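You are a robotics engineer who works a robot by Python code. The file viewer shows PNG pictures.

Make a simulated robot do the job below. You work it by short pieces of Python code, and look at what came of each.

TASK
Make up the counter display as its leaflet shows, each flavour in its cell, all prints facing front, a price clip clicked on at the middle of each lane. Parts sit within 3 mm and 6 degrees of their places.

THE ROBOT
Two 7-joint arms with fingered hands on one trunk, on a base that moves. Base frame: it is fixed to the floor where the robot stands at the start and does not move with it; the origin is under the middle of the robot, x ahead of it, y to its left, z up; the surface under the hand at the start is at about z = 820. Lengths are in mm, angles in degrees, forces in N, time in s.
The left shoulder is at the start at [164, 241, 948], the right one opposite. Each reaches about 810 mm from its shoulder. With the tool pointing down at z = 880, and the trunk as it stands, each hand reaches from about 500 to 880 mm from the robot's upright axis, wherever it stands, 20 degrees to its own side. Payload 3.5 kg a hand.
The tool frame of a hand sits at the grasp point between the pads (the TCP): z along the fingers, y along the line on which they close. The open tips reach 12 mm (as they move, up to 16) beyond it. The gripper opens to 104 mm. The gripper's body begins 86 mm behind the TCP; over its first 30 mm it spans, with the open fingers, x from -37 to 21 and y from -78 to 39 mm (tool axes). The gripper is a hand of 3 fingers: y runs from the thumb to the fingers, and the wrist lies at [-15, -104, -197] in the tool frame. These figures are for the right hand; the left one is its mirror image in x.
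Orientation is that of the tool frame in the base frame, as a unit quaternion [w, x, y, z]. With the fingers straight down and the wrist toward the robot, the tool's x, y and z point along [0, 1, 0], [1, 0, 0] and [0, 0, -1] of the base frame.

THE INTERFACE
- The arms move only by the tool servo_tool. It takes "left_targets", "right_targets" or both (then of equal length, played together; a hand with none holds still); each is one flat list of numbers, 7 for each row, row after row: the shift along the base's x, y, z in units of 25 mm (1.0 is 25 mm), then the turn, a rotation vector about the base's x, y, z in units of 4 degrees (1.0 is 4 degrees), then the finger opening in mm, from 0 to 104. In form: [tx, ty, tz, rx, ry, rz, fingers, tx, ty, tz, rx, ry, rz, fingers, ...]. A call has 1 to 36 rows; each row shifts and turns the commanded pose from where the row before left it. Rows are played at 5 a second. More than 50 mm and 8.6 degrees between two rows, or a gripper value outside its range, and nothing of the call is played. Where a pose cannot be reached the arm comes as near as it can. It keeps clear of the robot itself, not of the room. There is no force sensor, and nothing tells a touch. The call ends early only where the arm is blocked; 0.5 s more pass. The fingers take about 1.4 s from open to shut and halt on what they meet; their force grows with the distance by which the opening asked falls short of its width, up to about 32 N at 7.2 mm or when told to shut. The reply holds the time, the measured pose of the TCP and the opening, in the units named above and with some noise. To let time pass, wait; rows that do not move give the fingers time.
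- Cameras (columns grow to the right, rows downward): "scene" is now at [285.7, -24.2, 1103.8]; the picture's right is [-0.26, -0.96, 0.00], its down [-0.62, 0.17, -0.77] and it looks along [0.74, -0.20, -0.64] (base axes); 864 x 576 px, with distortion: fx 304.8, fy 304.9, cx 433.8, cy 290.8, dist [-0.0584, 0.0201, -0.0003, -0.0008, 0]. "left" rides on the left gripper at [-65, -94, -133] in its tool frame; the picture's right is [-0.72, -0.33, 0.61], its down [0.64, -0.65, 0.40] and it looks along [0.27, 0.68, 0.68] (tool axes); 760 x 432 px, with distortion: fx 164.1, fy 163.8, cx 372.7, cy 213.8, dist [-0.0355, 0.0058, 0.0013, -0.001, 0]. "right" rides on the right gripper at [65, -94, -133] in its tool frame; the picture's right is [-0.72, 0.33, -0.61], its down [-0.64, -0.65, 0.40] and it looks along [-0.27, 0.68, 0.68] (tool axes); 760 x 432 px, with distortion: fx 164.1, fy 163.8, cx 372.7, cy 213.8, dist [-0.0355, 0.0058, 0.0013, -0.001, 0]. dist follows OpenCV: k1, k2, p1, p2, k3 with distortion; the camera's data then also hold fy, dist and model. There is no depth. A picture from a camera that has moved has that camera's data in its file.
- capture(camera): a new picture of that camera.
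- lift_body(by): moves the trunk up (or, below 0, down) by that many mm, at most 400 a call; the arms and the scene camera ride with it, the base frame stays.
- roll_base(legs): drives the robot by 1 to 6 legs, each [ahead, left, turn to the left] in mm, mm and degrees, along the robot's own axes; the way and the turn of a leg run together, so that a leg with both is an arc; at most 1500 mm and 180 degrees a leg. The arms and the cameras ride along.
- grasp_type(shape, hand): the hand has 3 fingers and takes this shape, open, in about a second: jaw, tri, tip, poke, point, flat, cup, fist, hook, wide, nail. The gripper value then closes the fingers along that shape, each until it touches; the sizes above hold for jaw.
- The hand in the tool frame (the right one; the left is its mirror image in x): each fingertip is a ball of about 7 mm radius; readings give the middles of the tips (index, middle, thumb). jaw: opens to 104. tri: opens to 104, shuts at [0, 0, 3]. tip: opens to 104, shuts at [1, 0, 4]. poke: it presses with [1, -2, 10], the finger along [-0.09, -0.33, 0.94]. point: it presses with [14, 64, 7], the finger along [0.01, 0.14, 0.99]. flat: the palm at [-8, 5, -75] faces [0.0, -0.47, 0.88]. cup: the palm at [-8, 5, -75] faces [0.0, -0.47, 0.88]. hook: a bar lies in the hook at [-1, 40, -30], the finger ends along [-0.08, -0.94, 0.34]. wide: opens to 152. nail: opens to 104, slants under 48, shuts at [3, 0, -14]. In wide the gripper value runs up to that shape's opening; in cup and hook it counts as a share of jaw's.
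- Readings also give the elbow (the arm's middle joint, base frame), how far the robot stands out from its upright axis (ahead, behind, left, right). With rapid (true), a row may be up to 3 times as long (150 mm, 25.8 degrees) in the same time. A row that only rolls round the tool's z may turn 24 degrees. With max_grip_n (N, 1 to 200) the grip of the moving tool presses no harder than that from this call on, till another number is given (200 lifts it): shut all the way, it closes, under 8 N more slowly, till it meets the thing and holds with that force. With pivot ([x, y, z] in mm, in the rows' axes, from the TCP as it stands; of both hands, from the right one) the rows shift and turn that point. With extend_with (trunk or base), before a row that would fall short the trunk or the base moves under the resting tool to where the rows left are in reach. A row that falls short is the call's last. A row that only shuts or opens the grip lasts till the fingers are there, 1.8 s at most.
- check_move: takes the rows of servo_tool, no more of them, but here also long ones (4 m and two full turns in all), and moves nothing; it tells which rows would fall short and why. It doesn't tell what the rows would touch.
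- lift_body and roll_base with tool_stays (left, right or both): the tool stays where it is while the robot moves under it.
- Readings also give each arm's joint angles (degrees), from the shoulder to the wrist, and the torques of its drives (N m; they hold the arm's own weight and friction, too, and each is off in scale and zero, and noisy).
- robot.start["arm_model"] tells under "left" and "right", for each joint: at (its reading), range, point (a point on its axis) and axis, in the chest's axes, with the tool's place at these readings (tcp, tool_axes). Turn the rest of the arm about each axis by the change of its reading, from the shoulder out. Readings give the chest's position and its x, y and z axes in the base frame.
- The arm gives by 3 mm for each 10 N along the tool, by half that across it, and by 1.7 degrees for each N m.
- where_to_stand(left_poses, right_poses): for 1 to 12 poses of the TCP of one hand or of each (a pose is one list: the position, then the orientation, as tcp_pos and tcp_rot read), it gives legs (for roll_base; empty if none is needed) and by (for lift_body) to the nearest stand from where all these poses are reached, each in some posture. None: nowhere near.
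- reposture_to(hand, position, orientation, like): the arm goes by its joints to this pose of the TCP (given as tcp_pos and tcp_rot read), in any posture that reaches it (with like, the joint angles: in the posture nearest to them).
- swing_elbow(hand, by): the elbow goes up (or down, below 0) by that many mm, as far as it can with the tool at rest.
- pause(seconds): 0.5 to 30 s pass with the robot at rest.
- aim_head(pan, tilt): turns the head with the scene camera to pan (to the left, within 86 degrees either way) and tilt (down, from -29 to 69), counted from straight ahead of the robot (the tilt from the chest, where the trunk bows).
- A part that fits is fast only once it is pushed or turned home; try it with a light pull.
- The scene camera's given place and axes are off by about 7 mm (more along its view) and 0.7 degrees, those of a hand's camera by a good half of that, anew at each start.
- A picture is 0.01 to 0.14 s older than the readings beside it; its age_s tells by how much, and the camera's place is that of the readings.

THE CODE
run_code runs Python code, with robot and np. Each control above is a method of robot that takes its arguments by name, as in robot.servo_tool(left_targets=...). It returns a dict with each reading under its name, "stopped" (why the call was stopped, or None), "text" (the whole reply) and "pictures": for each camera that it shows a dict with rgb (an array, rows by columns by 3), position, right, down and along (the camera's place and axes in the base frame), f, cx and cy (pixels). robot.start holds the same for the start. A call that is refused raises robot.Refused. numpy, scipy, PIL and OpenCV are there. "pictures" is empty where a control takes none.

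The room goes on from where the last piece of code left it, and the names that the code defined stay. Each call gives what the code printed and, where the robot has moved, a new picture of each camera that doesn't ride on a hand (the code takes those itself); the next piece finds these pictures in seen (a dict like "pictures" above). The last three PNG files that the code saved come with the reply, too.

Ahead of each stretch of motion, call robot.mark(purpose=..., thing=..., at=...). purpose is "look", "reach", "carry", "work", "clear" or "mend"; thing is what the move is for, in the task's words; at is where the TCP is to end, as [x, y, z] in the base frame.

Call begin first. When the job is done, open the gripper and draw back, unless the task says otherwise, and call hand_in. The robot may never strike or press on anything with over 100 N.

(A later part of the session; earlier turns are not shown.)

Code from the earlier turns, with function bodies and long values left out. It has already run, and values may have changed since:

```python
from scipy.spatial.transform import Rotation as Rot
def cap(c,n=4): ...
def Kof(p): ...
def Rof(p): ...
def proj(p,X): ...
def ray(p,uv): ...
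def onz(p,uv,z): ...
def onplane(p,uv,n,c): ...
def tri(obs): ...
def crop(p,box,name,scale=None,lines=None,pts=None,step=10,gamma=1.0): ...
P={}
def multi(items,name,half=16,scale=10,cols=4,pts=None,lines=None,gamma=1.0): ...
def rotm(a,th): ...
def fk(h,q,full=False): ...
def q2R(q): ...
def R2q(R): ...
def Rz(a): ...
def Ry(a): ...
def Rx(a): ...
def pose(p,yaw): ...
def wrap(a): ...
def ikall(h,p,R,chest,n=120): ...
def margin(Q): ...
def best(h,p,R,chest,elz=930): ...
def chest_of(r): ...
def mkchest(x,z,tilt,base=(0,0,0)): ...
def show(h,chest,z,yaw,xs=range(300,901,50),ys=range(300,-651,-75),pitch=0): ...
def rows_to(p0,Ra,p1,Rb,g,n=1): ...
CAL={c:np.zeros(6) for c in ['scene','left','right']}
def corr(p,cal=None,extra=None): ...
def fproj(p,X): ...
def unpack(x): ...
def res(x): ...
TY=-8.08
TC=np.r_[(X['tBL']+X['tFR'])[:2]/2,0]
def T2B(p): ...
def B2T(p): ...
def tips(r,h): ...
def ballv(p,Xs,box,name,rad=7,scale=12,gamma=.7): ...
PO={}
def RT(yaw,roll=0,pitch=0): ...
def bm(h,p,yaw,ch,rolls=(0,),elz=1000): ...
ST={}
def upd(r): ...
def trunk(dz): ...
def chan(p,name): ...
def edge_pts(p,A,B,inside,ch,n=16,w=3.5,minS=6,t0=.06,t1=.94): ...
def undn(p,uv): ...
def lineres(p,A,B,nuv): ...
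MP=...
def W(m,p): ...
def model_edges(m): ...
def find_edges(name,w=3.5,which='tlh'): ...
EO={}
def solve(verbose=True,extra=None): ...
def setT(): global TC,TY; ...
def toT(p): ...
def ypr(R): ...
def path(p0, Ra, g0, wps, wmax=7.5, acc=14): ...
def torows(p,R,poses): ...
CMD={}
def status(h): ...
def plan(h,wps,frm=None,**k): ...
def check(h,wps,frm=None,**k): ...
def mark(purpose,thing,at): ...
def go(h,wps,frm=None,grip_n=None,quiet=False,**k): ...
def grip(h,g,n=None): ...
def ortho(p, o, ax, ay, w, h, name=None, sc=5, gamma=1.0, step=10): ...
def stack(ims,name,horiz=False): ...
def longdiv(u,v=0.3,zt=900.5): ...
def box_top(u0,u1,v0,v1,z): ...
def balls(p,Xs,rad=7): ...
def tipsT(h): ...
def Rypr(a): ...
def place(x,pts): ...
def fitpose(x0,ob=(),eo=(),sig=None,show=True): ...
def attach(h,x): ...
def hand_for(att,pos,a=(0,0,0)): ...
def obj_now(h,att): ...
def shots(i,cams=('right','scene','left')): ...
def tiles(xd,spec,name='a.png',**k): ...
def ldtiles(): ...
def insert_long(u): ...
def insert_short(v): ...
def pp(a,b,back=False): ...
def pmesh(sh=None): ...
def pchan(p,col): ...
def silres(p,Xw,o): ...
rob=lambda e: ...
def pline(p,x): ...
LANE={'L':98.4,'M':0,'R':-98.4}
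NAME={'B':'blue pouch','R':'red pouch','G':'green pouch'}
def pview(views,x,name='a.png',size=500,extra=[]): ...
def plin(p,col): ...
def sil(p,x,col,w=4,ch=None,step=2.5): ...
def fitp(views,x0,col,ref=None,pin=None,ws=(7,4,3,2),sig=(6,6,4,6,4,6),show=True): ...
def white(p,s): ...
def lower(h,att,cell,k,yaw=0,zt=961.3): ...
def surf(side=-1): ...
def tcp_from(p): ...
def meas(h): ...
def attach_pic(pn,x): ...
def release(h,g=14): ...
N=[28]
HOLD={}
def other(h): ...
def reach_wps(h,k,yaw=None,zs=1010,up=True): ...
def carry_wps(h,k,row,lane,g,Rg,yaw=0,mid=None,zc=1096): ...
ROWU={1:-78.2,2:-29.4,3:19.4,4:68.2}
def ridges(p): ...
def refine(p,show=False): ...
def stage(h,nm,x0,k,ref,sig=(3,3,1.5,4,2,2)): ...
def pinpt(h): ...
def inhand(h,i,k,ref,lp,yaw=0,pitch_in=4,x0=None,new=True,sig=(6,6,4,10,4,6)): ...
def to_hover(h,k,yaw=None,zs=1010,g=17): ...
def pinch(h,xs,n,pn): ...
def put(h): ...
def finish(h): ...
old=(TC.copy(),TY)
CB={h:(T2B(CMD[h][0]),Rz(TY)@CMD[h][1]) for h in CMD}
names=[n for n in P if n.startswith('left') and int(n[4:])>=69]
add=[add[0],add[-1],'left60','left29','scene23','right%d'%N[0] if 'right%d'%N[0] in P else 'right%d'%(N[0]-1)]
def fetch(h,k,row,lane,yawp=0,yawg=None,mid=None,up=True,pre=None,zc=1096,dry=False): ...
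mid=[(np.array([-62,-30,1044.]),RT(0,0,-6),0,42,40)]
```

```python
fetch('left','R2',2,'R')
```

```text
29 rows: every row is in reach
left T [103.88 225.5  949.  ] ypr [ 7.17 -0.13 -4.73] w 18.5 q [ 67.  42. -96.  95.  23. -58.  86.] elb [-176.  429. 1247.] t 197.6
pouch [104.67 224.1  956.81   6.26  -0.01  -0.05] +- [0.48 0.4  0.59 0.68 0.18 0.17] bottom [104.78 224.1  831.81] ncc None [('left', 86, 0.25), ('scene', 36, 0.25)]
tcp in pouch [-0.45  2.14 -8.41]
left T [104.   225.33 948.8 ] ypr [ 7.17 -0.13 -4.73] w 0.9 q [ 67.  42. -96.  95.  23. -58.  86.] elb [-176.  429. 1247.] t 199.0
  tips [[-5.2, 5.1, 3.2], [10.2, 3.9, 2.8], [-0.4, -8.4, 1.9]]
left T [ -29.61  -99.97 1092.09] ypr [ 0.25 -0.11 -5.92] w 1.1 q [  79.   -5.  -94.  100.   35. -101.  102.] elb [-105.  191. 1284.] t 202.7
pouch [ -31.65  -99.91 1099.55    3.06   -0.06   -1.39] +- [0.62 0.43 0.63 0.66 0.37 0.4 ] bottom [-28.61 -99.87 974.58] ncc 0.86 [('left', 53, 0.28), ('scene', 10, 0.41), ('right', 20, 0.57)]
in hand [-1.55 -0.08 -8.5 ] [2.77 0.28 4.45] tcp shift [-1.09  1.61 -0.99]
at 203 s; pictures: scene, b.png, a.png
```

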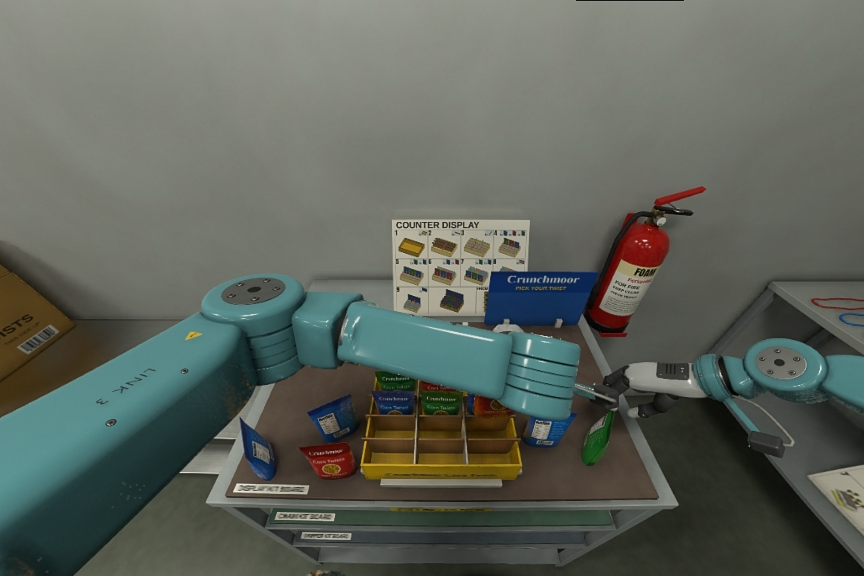

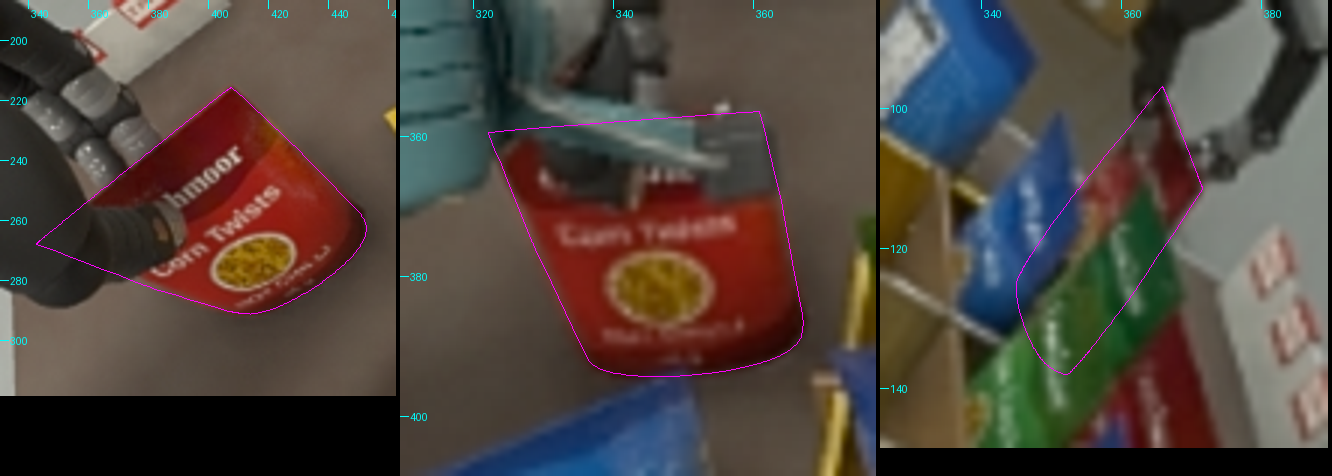

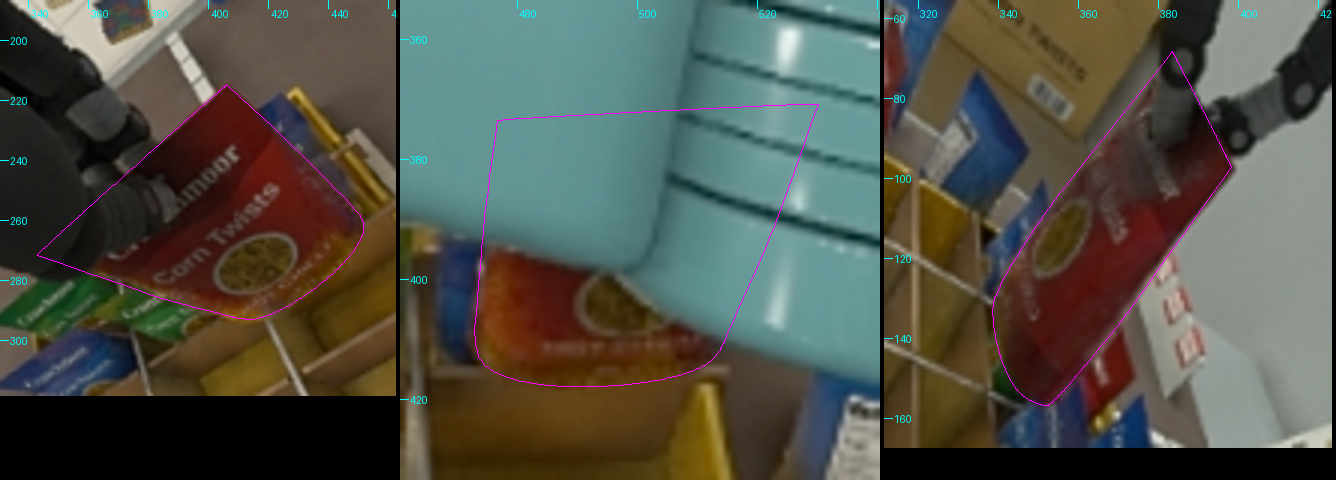

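```python
put('left')
p,R=CMD['left'];c,y=PO['B3'];print(y)
Rg=RT(y,0,-5)
pre=[(np.r_[p[:2],1010],R,15,25,22),(np.r_[c[:2],1010],Rg,17,45,25),(np.r_[c[:2],949.5],Rg,17,18)]
fetch('left','B3',2,'M',pre=pre,dry=True)
ch=(B2T(ST['chest position']),Rz(-TY)@np.array(ST['chest axes']).T)
for z in(949,1010,1096):
    for yy in(-60,-90,-120,-151): print(z,yy,*best('left',[c[0],c[1],z],RT(yy,0,-5),ch,1000))
```

```text
by reading [-28.44 -98.75 968.38   0.05  -0.05   0.25]
pouch [-29.48 -97.74 968.43  -0.47  -0.03   0.83] +- [0.57 0.37 0.67 0.82 0.52 0.48] bottom [-31.29 -97.79 843.44] ncc 0.97 [('left', 39, 0.4), ('right', 5, 0.71)]
in hand [-1.47  0.16 -8.53] [2.18 0.16 5.04] tcp shift [-1.28  0.95 -0.  ]
last step [  1.13  -0.25 -10.2 ]
down [-28.06 -98.69 959.61   0.06  -0.12   0.06]
left T [-28.21 -97.67 950.39] ypr [-2.74 -0.13 -4.3 ] w 13.3 q [ 55.  -3. -94.  87.  11. -88.  92.] elb [-156.  201. 1168.] t 207.1
  tips [[-5.8, 13.1, 3.8], [11.3, 12.7, 3.6], [-1.0, -12.8, 2.0]]
pouch [-30.33 -97.89 961.24   0.09  -0.     0.03] +- [0.4  0.3  0.46 0.79 0.19 0.19] bottom [-30.39 -97.89 836.24] ncc 0.95 [('left', 36, 0.23)]
ERROR [-0.93  0.51] 0.1
-151.08865108322948
28 rows: every row is in reach
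949 -60 43.49165646658048 [ 11.73  31.38 -12.23 100.51  62.61 -71.39 -45.81] [-324.17  398.57 1102.81]
949 -90 60.097398803316196 [ 57.09  51.74 -79.77  83.9  -65.96  53.28 101.66] [-221.17  466.33 1239.16]
949 -120 44.5541497116991 [  72.79   39.53 -101.09   66.27  -49.84   70.45   70.43] [-160.39  417.39 1266.64]
949 -151 29.19168457319921 [  79.74   24.31 -117.54   51.    -44.43   85.81   43.72] [-118.92  348.23 1280.54]
1010 -60 35.707935840676214 [ 15.61  35.42 -11.78 108.29  65.34 -77.05 -37.  ] [-309.9   416.77 1119.33]
1010 -90 52.10628294605499 [ 53.15  54.25 -64.55  91.89 106.64 -62.88 -68.08] [-234.1   476.59 1240.47]
1010 -120 42.67509606703902 [  80.69   44.06 -102.32   75.3   -48.64   72.32   76.86] [-164.63  436.73 1301.98]
1010 -151 28.087411683695677 [  88.64   29.   -118.86   61.97  -42.26   86.91   49.39] [-120.12  371.48 1324.09]
1096 -60 28.913748988664622 [ 25.02  40.1  -11.67 115.09  71.46 -84.89 -25.86] [-278.21  436.68 1150.  ]
1096 -90 45.38539774017363 [ 63.03  58.1  -64.14  98.61 110.5  -68.67 -59.46] [-230.62  489.37 1277.73]
1096 -120 38.48201897795444 [  95.19   47.11 -108.52   82.53  -42.16   75.35   82.3 ] [-169.5   449.58 1357.76]
1096 -151 23.766414096414508 [ 100.28   32.43 -120.23   70.16  -37.79   91.23   54.95] [-127.44  388.01 1378.42]
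at 207 s; pictures: scene, a.png, c.png
```

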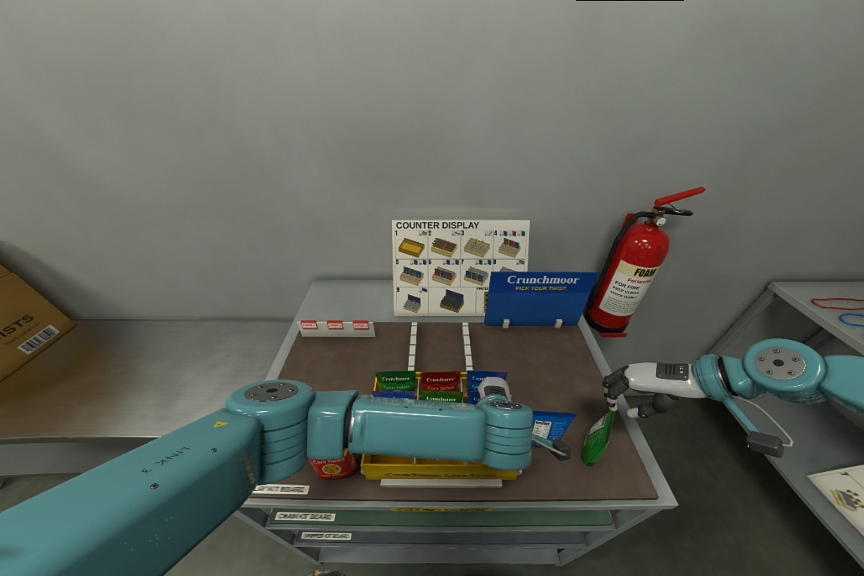

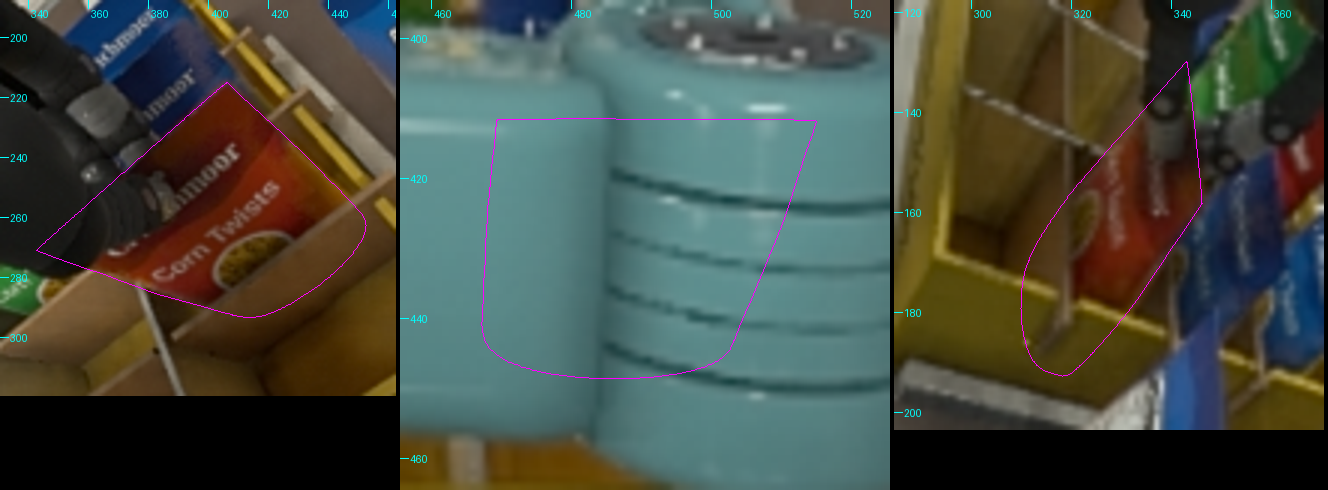

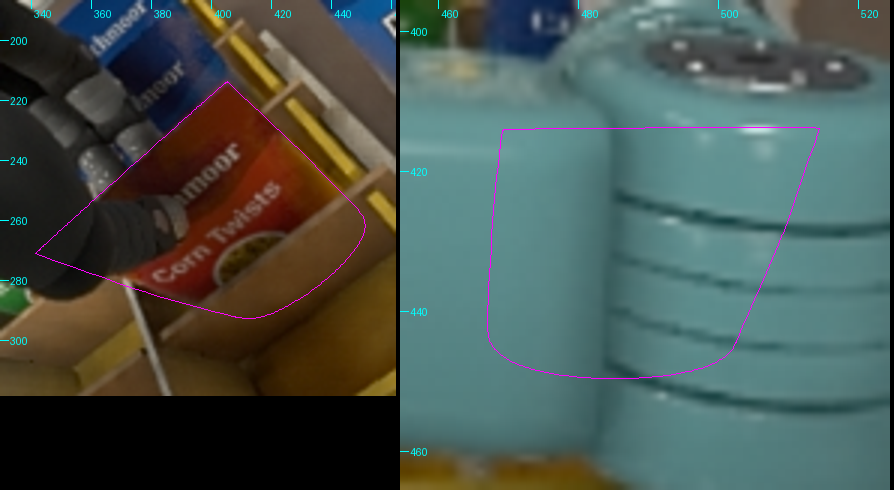

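```python
fetch('left','B3',2,'M',pre=pre)
```

```text
28 rows: every row is in reach
left T [ -5.07 224.4  948.9 ] ypr [-150.97   -0.06   -4.95] w 14.9 q [  72.   27.  -98.   52.  119.  -92. -131.] elb [-132.  360. 1252.] t 212.8
pouch [  -4.62  225.52  956.31 -151.4    -0.02    0.  ] +- [0.36 0.39 0.5  0.69 0.18 0.17] bottom [ -4.65 225.57 831.31] ncc None [('left', 82, 0.26), ('scene', 52, 0.5)]
tcp in pouch [ 0.56 -0.18 -8.11]
left T [ -4.86 224.68 948.7 ] ypr [-150.95   -0.05   -4.92] w 0.0 q [  72.   27.  -98.   52.  119.  -92. -131.] elb [-133.  363. 1254.] t 214.0
  tips [[-6.8, 4.0, 3.7], [10.6, 5.5, 4.4], [-0.2, -7.1, 3.3]]
left T [ -29.     -0.35 1090.97] ypr [ 0.44 -0.16 -5.72] w 0.0 q [  80.   13.  -95.  119.   34. -100.  104.] elb [-101.  289. 1289.] t 219.7
pouch [ -30.85    0.57 1099.06   -3.67    0.68    1.08] +- [0.66 0.46 0.71 0.86 0.5  0.43] bottom [-33.1    2.21 974.09] ncc 0.83 [('left', 34, 0.26), ('scene', 14, 0.5), ('right', 20, 0.25)]
in hand [ 0.1   0.28 -7.48] [-4.16  0.41  6.65] tcp shift [-1.41  0.81  0.62]
at 220 s; pictures: scene, b.png, a.png
```

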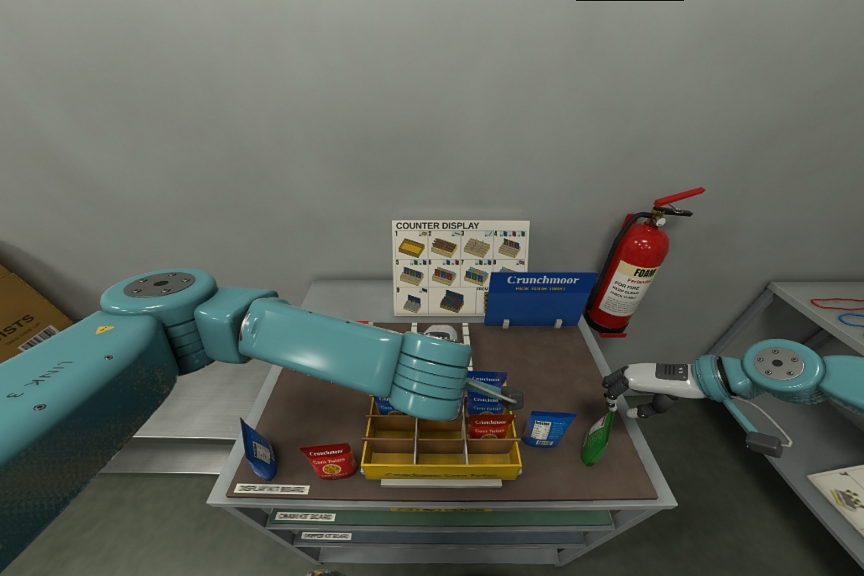

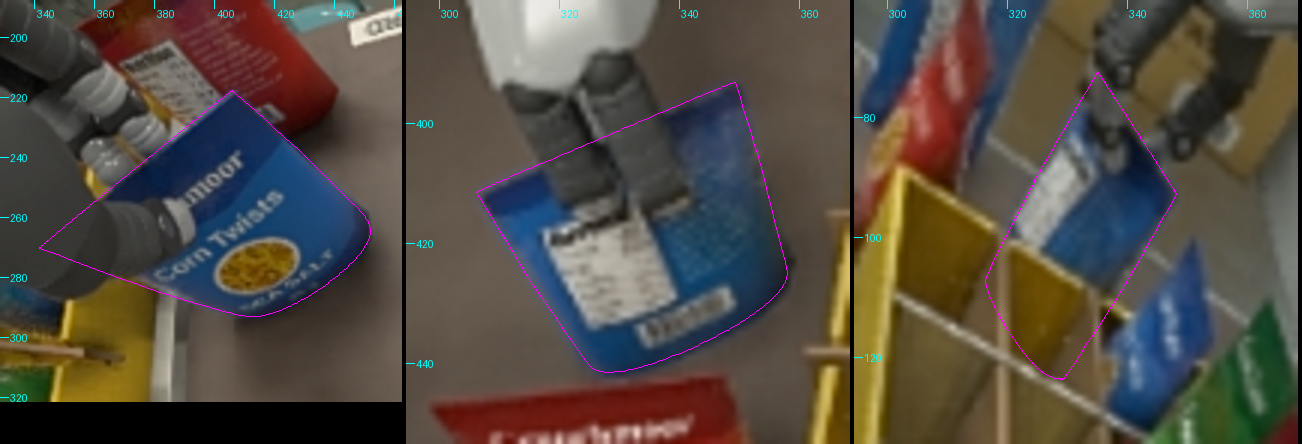

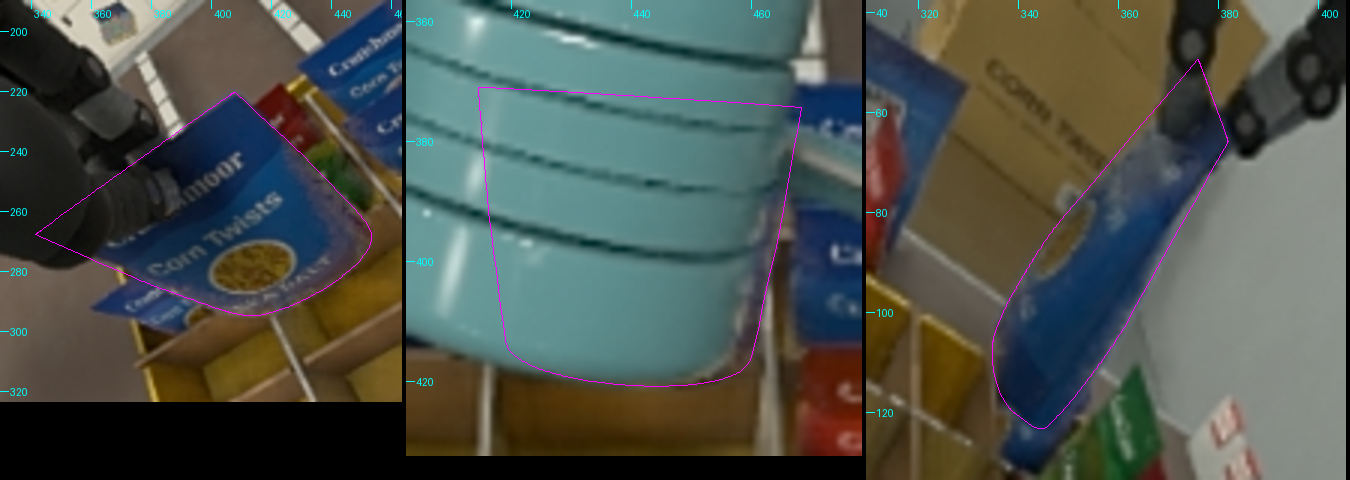

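```python
put('left')
def fetch2(h,k,row,lane,wp,wp2,rel,dry=False):
    # rel: expected rotation of the pouch in the tool frame
    g=wp[-1][0]
    if not check(h,wp+wp2+[(np.r_[wp2[-1][0][:2],950],wp2[-1][1],0,30)],frm=CMD[h]) or dry: return
    mark('reach',NAME[k[0]],g);go(h,wp,frm=CMD[h])
    N[0]+=1;V=shots(N[0],(h,'scene',other(h)));x0=np.r_[PO[k][0],PO[k][1],0,0]
    xs=fitp(V[:2],x0,k[0],sig=(2,2,.7,2,.2,.2),ws=(3,2,2,2));pview(V,xs,'b.png')
    p,R=tcp_from(P[h+str(N[0])]);off=Rypr(xs[3:]).T@(p-xs[:3]);print('tcp in pouch',off)
    assert abs(off[0])<5 and abs(off[1])<6 and -13<off[2]<-4
    lp=pinch(h,xs,12,h+str(N[0]));ref=(V[0],xs)
    mark('carry',NAME[k[0]],wp2[-1][0]);go(h,wp2,frm=CMD[h])
    p,R=meas(h);Ro=R@rel;x0=np.r_[p+R@[0,0,3]-Ro@lp,Rot.from_matrix(Ro).as_euler('ZXY',degrees=True)]
    N[0]+=1;x,att=inhand(h,N[0],k,ref,lp,x0=x0)
    HOLD[h]=dict(k=k,att=att,ref=ref,lp=lp,cell=np.array([ROWU[row],LANE[lane]]))
p,R=CMD['left'];c,y=PO['R1']
for roll in(0,10,15,20):
    Rg=RT(y,roll,-4);Rp=RT(0,roll,-6)
    wp=[(np.r_[p[:2],1000],R,15,25,20),(np.r_[c[:2],995],Rg,17,45,18),(np.r_[c[:2],948.5],Rg,17,18)]
    wp2=[(np.r_[c[:2],1038],Rg,0,25,8),(np.array([-62,112,1040.]),Rp,0,35,15),(np.array([ROWU[2],LANE['L'],1040]),Rp,0,25)]
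    print(roll,end=' ');fetch2('left','R1',2,'L',wp,wp2,Rp.T,dry=True)
```

```text
by reading [-30.85   1.31 968.76   0.1   -0.13   0.14]
pouch [-30.81   1.2  968.8   -0.22  -0.22   0.36] +- [0.57 0.39 0.69 0.71 0.45 0.5 ] bottom [-31.59   0.72 843.81] ncc 0.94 [('left', 42, 0.49), ('scene', 4, 0.5)]
in hand [ 0.04  0.56 -7.79] [-4.5   0.29  6.94] tcp shift [-0.19 -0.08 -0.3 ]
last step [  2.04  -0.82 -10.58]
down [-27.93  -0.61 958.95   0.09  -0.03   0.02]
left T [-26.77  -1.15 948.98] ypr [ 4.17 -0.92 -6.46] w 12.6 q [  67.   10. -109.  104.   18.  -90.  112.] elb [-124.  270. 1220.] t 223.8
  tips [[-5.7, 13.1, 3.7], [10.9, 13.1, 4.1], [0.7, -14.4, 3.0]]
pouch [-29.33  -0.44 961.16   0.24  -0.01   0.03] +- [0.38 0.34 0.46 0.71 0.19 0.19] bottom [-29.4   -0.46 836.16] ncc 0.93 [('left', 43, 0.46)]
ERROR [ 0.07 -0.44] 0.2
0 22 rows: left hand would fall short: row 14 (row 14: joint 4 at its end (1 is at the shoulder); short by 11.0 mm and 0.0 degrees; another posture of the arm reaches the last pose; with extend_with the robot looks for a place from which the rows are in reach)
10 22 rows: every row is in reach
15 22 rows: every row is in reach
20 22 rows: every row is in reach
at 224 s; pictures: scene, a.png, c.png
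```

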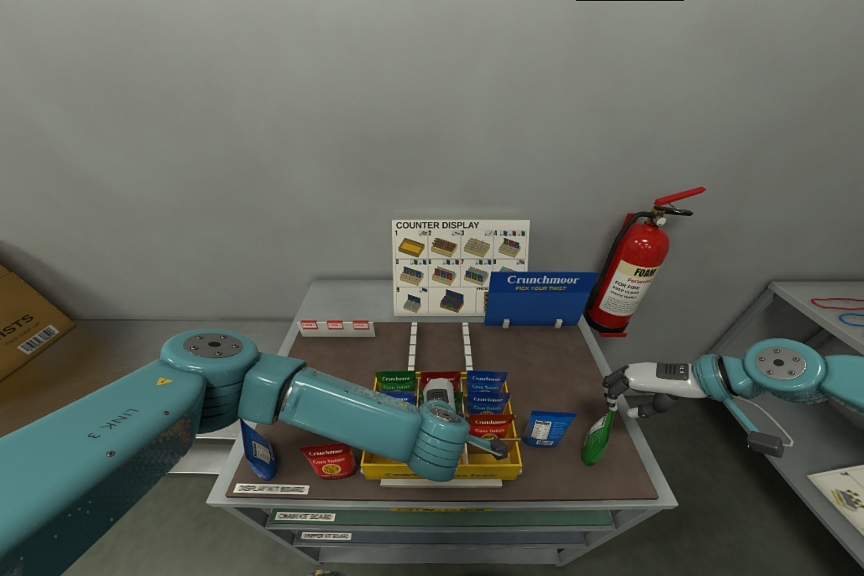

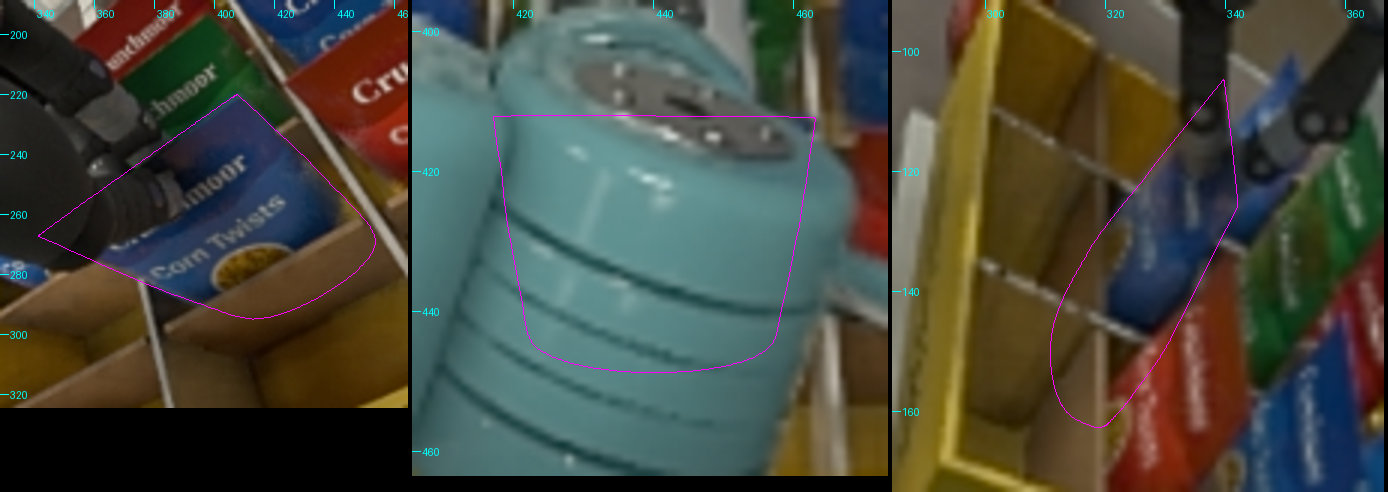

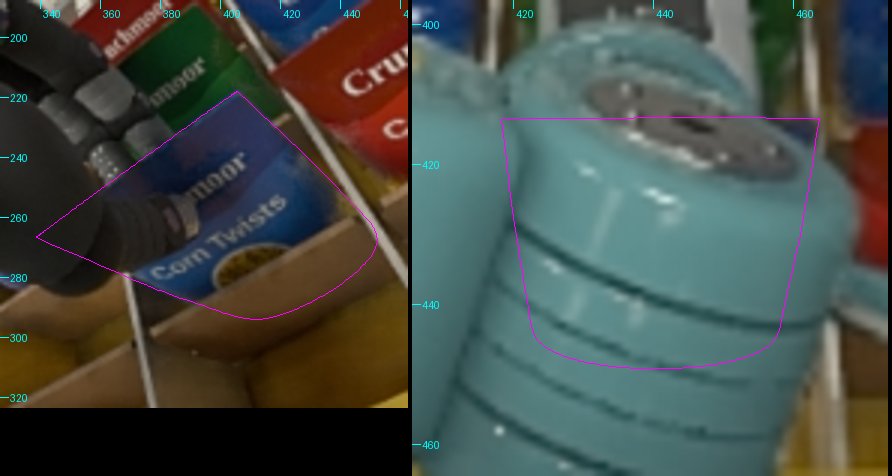

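```python
roll=12;Rg=RT(y,roll,-4);Rp=RT(0,roll,-6)
wp=[(np.r_[p[:2],1000],R,15,25,20),(np.r_[c[:2],995],Rg,17,45,18),(np.r_[c[:2],948.5],Rg,17,18)]
wp2=[(np.r_[c[:2],1038],Rg,0,25,8),(np.array([-62,112,1040.]),Rp,0,35,15),(np.array([ROWU[2],LANE['L']+1,1040]),Rp,0,25)]
fetch2('left','R1',2,'L',wp,wp2,Rp.T)
```

```text
22 rows: every row is in reach
left T [-89.09 213.58 946.42] ypr [ 7.07 11.91 -4.2 ] w 16.8 q [  71.   41. -121.  130.   11.  -94.  110.] elb [-172.  428. 1251.] t 226.4
pouch [-89.89 211.91 956.59   6.18  -0.01  -0.  ] +- [0.5  0.47 0.57 0.69 0.19 0.17] bottom [-89.88 211.9  831.59] ncc None [('left', 85, 0.25), ('scene', 20, 0.87)]
tcp in pouch [  0.47   1.38 -11.05]
left T [-89.11 213.58 946.72] ypr [ 7.08 11.84 -4.16] w 0.1 q [  71.   41. -121.  130.   11.  -94.  110.] elb [-172.  428. 1251.] t 227.9
  tips [[-7.5, 4.1, 4.4], [11.0, 6.3, 4.1], [-0.5, -8.1, 2.8]]
left T [ -30.71   98.6  1037.96] ypr [ 0.22 12.24 -6.  ] w 0.1 q [  81.   23. -108.  124.   30. -100.  101.] elb [-114.  345. 1290.] t 230.4
pouch [ -33.07   96.04 1048.57   -6.18    2.82    2.19] +- [0.65 0.57 0.66 0.7  0.46 0.43] bottom [-37.16 102.67 923.82] ncc 0.93 [('left', 50, 0.27), ('scene', 4, 0.38), ('right', 11, 0.75)]
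in hand [ -0.05  -0.6  -10.05] [ -5.51 -10.06   6.79] tcp shift [-0.74 -0.38  0.92]
at 230 s; pictures: scene, b.png, a.png
```

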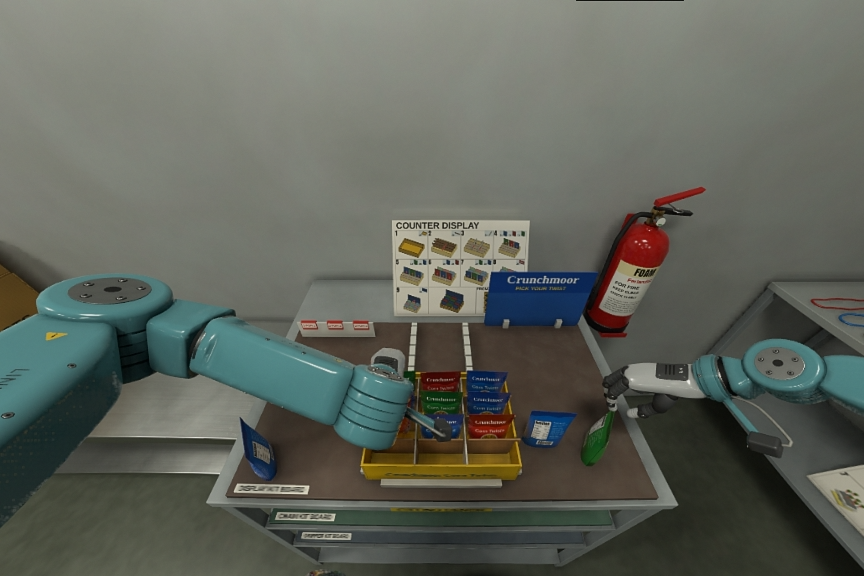

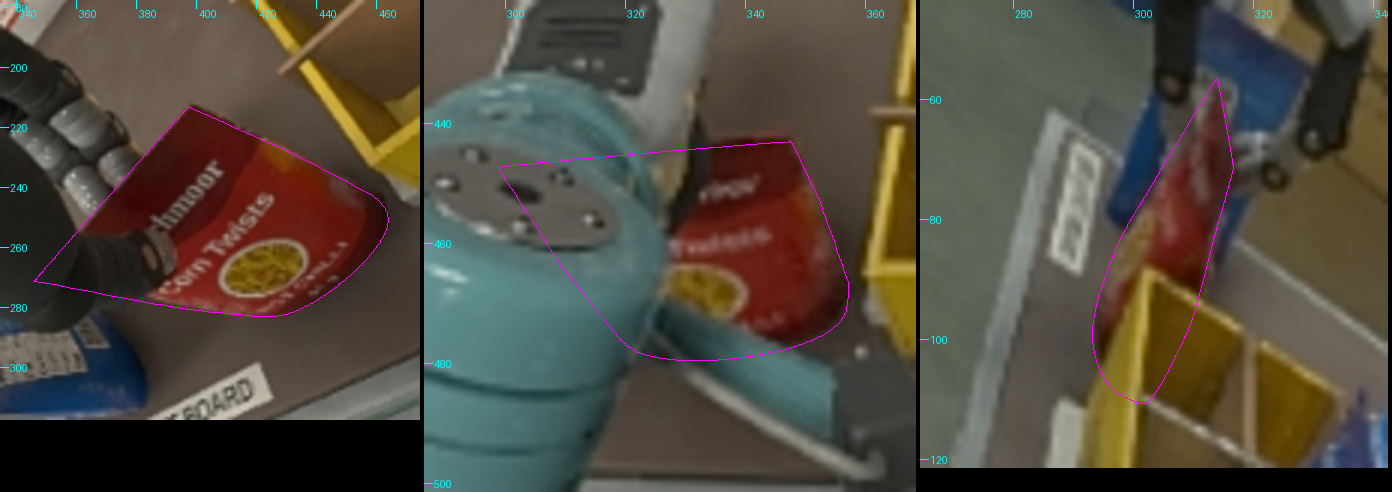

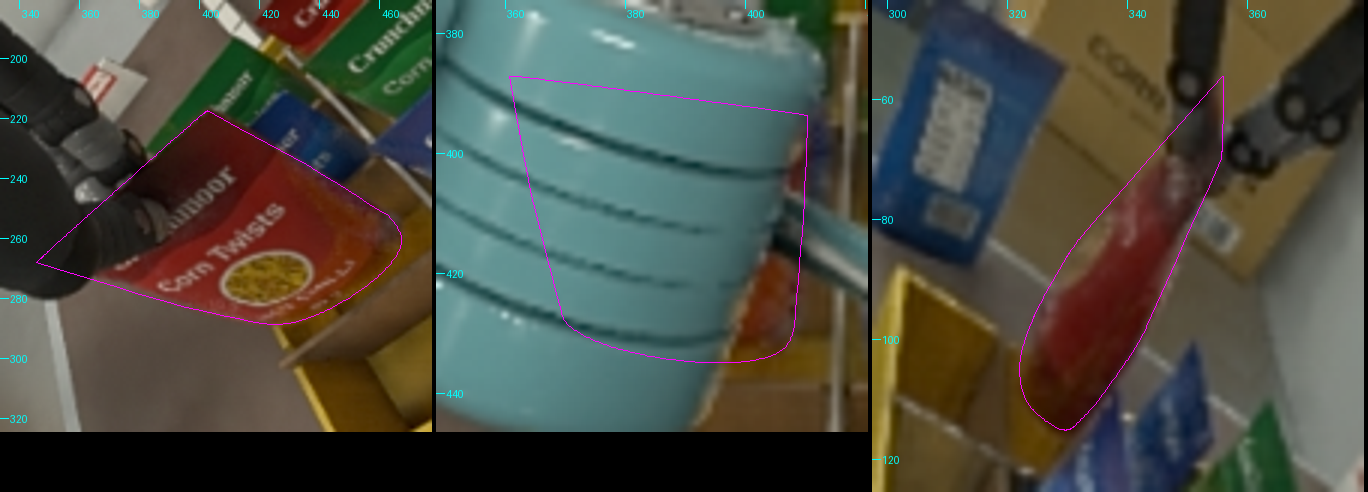

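```python
put('left')
ims=[]
for n in('right3','right4','right8','left29','scene0'):
    ims.append(ortho(toT(P[n]),(273,0,0),(0,1,0),(0,0,1),(415,180),(850,910),sc=5,gamma=.8))
stack(ims,'b.png')
crop(P['right4'],(120,0,290,130),'a.png',scale=8,gamma=.8)
```

```text
by reading [-30.    98.36 967.94   0.02  -0.05  -0.12]
pouch [-30.68  98.77 968.5    0.29   0.25   0.41] +- [0.59 0.52 0.63 0.93 0.55 0.51] bottom [-31.57  99.31 843.51] ncc 0.98 [('left', 31, 0.5)]
in hand [ -0.1   -0.63 -10.18] [-5.24 -9.7   7.33] tcp shift [-0.64  0.47  0.44]
last step [  1.56  -0.56 -10.02]
down [-27.6   97.79 960.13  -0.04  -0.12  -0.34]
left T [-26.36  99.85 948.21] ypr [ 6.71  9.15 -7.89] w 13.8 q [  71.   20. -114.  112.   18.  -95.  110.] elb [-128.  330. 1237.] t 234.2
  tips [[-6.1, 12.8, 3.8], [11.2, 13.2, 4.5], [-0.1, -14.7, 2.1]]
pouch [-28.72  99.6  961.43   1.09   0.03   0.06] +- [0.41 0.45 0.44 0.86 0.2  0.19] bottom [-28.84  99.66 836.43] ncc 0.96 [('left', 41, 0.48)]
ERROR [0.68 1.2 ] 1.1
at 234 s; pictures: scene, c.png, b.png, a.png
```

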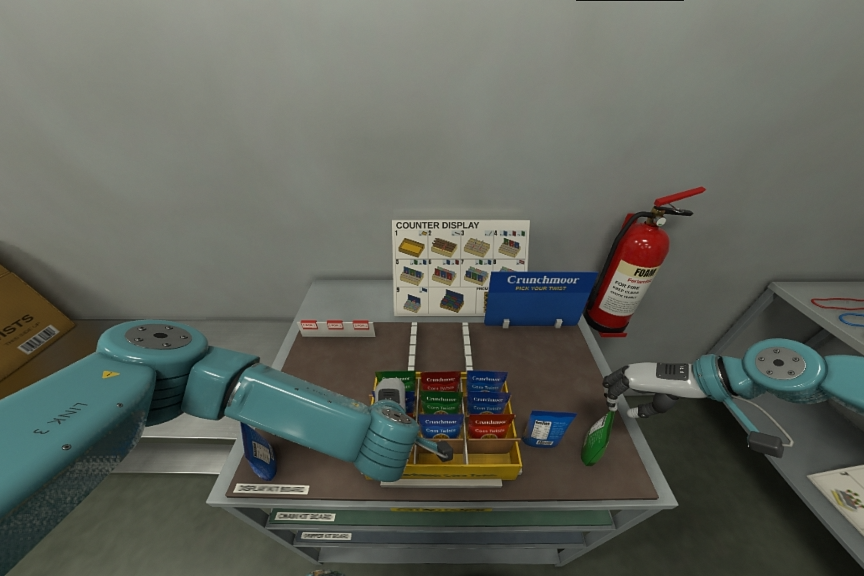

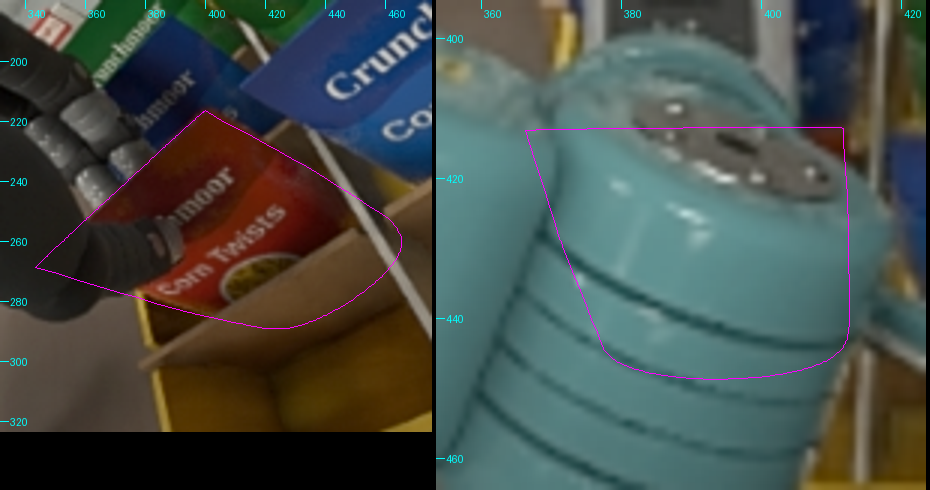

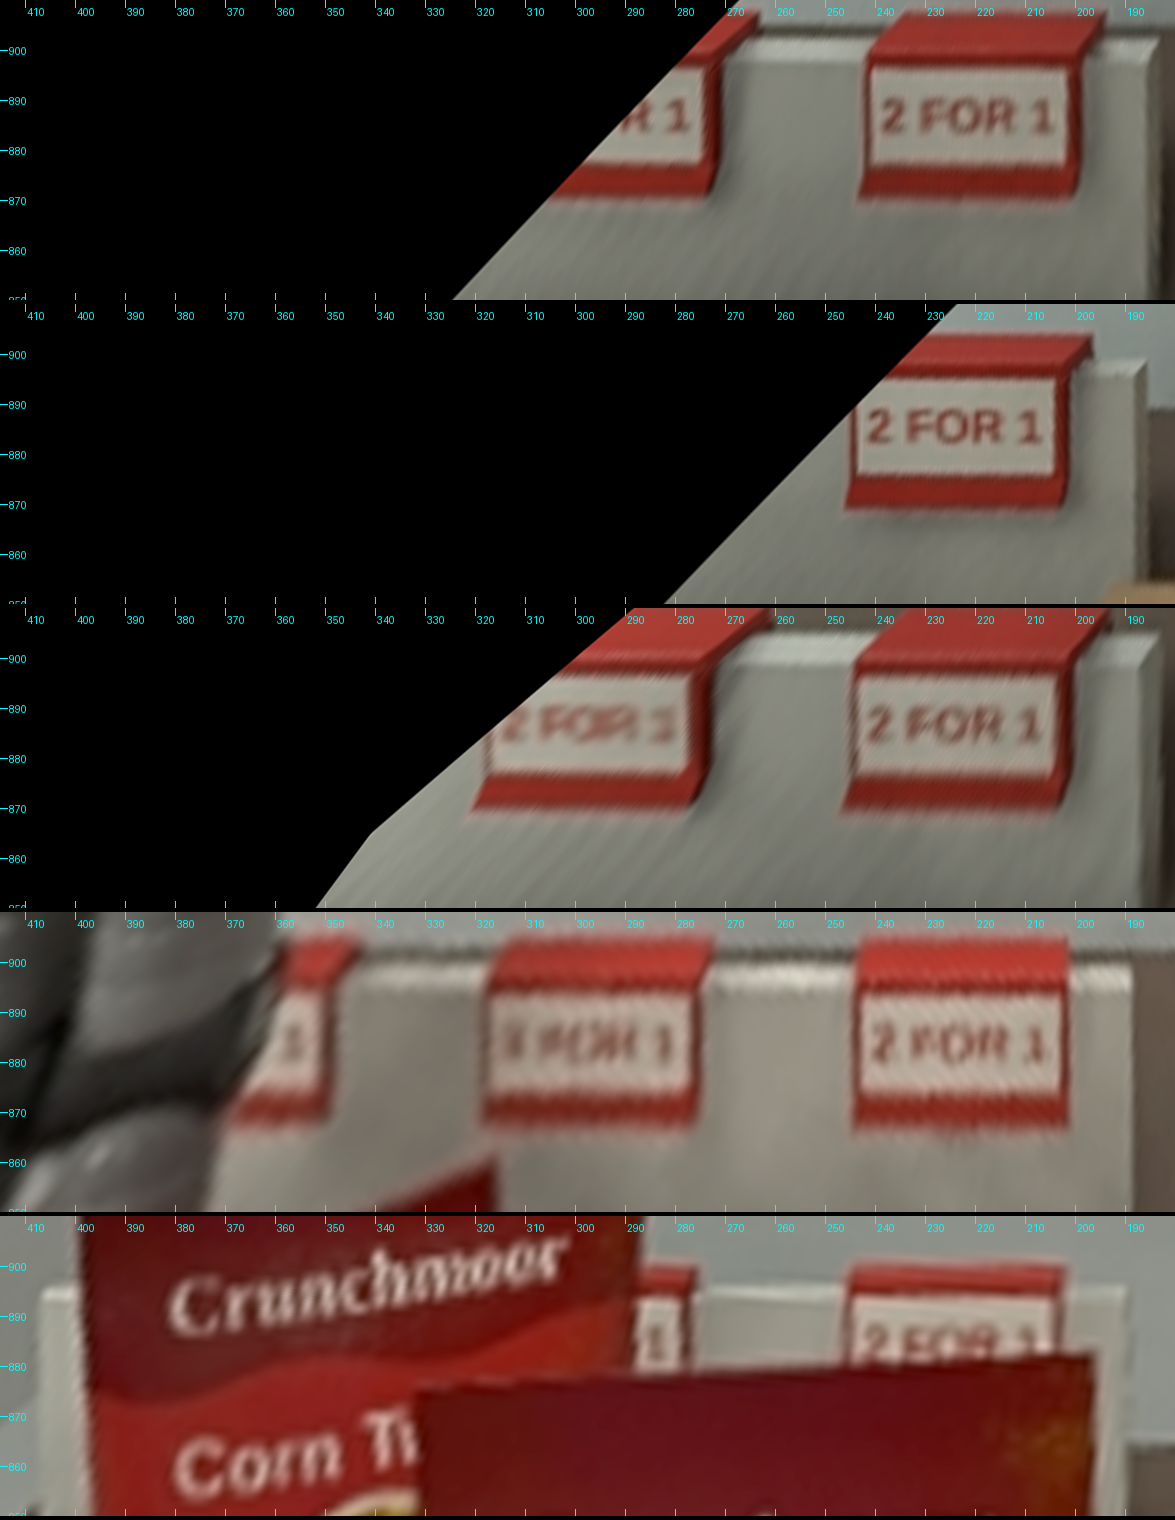

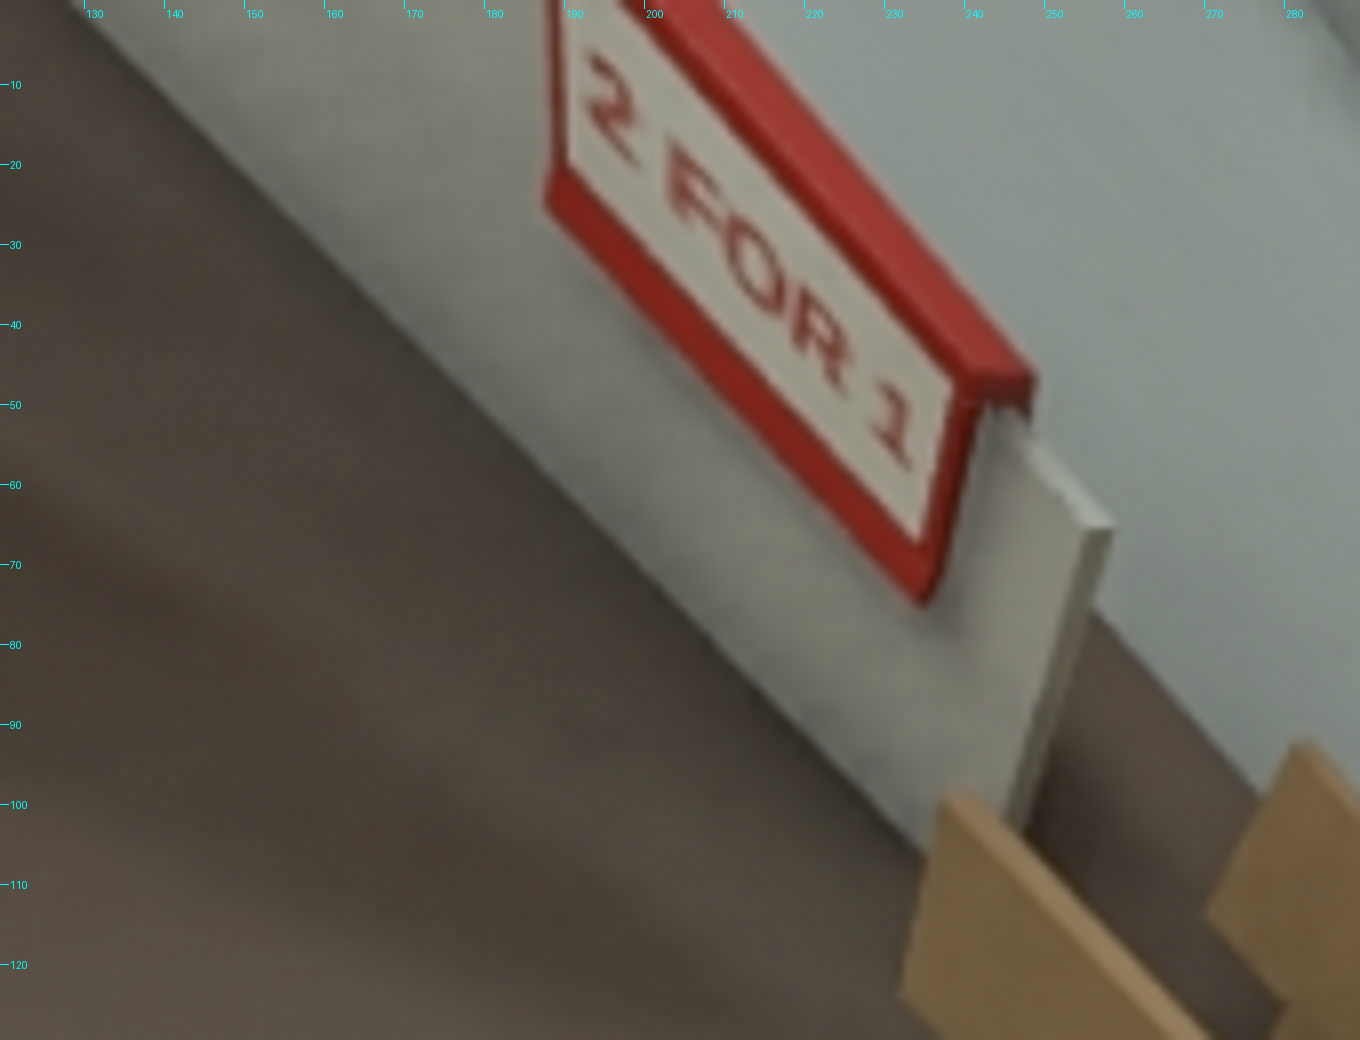

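```python
ROWU[1]=-77.6
p,R=CMD['left'];c,y=PO['B1'];Rg=RT(y,0,-5);Rp=RT(0,0,-6)
wp=[(np.r_[p[:2],1005],R,15,25,20),(np.r_[c[:2],1000],Rg,17,45,20),(np.r_[c[:2],949],Rg,17,18)]
wp2=[(np.r_[c[:2],1000],Rg,0,25,25),(np.array([-78,215,1040.]),RT(-15,0,-6),0,42,30),(np.array([ROWU[1],LANE['L'],1040]),Rp,0,35)]
fetch2('left','B1',1,'L',wp,wp2,Rp.T)
```

```text
29 rows: every row is in reach
left T [-75.08 372.31 947.87] ypr [-57.91  -0.05  -5.  ] w 17.6 q [  80.   81. -120.  100.  141.  -25.  -86.] elb [-327.  540. 1320.] t 238.0
pouch [-76.56 370.13 956.77 -57.93  -0.02  -0.06] +- [0.38 0.33 0.42 0.6  0.18 0.16] bottom [-76.53 370.   831.77] ncc None [('left', 88, 0.23), ('scene', 35, 0.22)]
tcp in pouch [ -0.42   3.08 -10.12]
left T [-75.33 372.44 947.86] ypr [-57.89  -0.04  -4.94] w 1.9 q [  80.   81. -120.  100.  141.  -25.  -86.] elb [-326.  541. 1324.] t 239.4
  tips [[-6.5, 6.2, 3.0], [10.7, 4.8, 2.7], [-0.6, -7.0, 2.7]]
left T [ -77.84   99.65 1039.92] ypr [ 0.18 -0.23 -5.92] w 0.5 q [  70.   33. -101.  137.   18. -100.  103.] elb [-148.  390. 1246.] t 242.5
pouch [ -78.95   96.54 1048.67    8.34    0.09   -0.02] +- [0.6  0.52 0.67 0.69 0.46 0.34] bottom [-78.94  96.74 923.67] ncc 0.89 [('left', 53, 0.28), ('scene', 17, 0.51), ('right', 25, 0.52)]
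in hand [-2.55  0.55 -9.26] [8.04 1.18 5.84] tcp shift [-0.7  -0.6  -0.53]
at 242 s; pictures: scene, b.png, a.png
```

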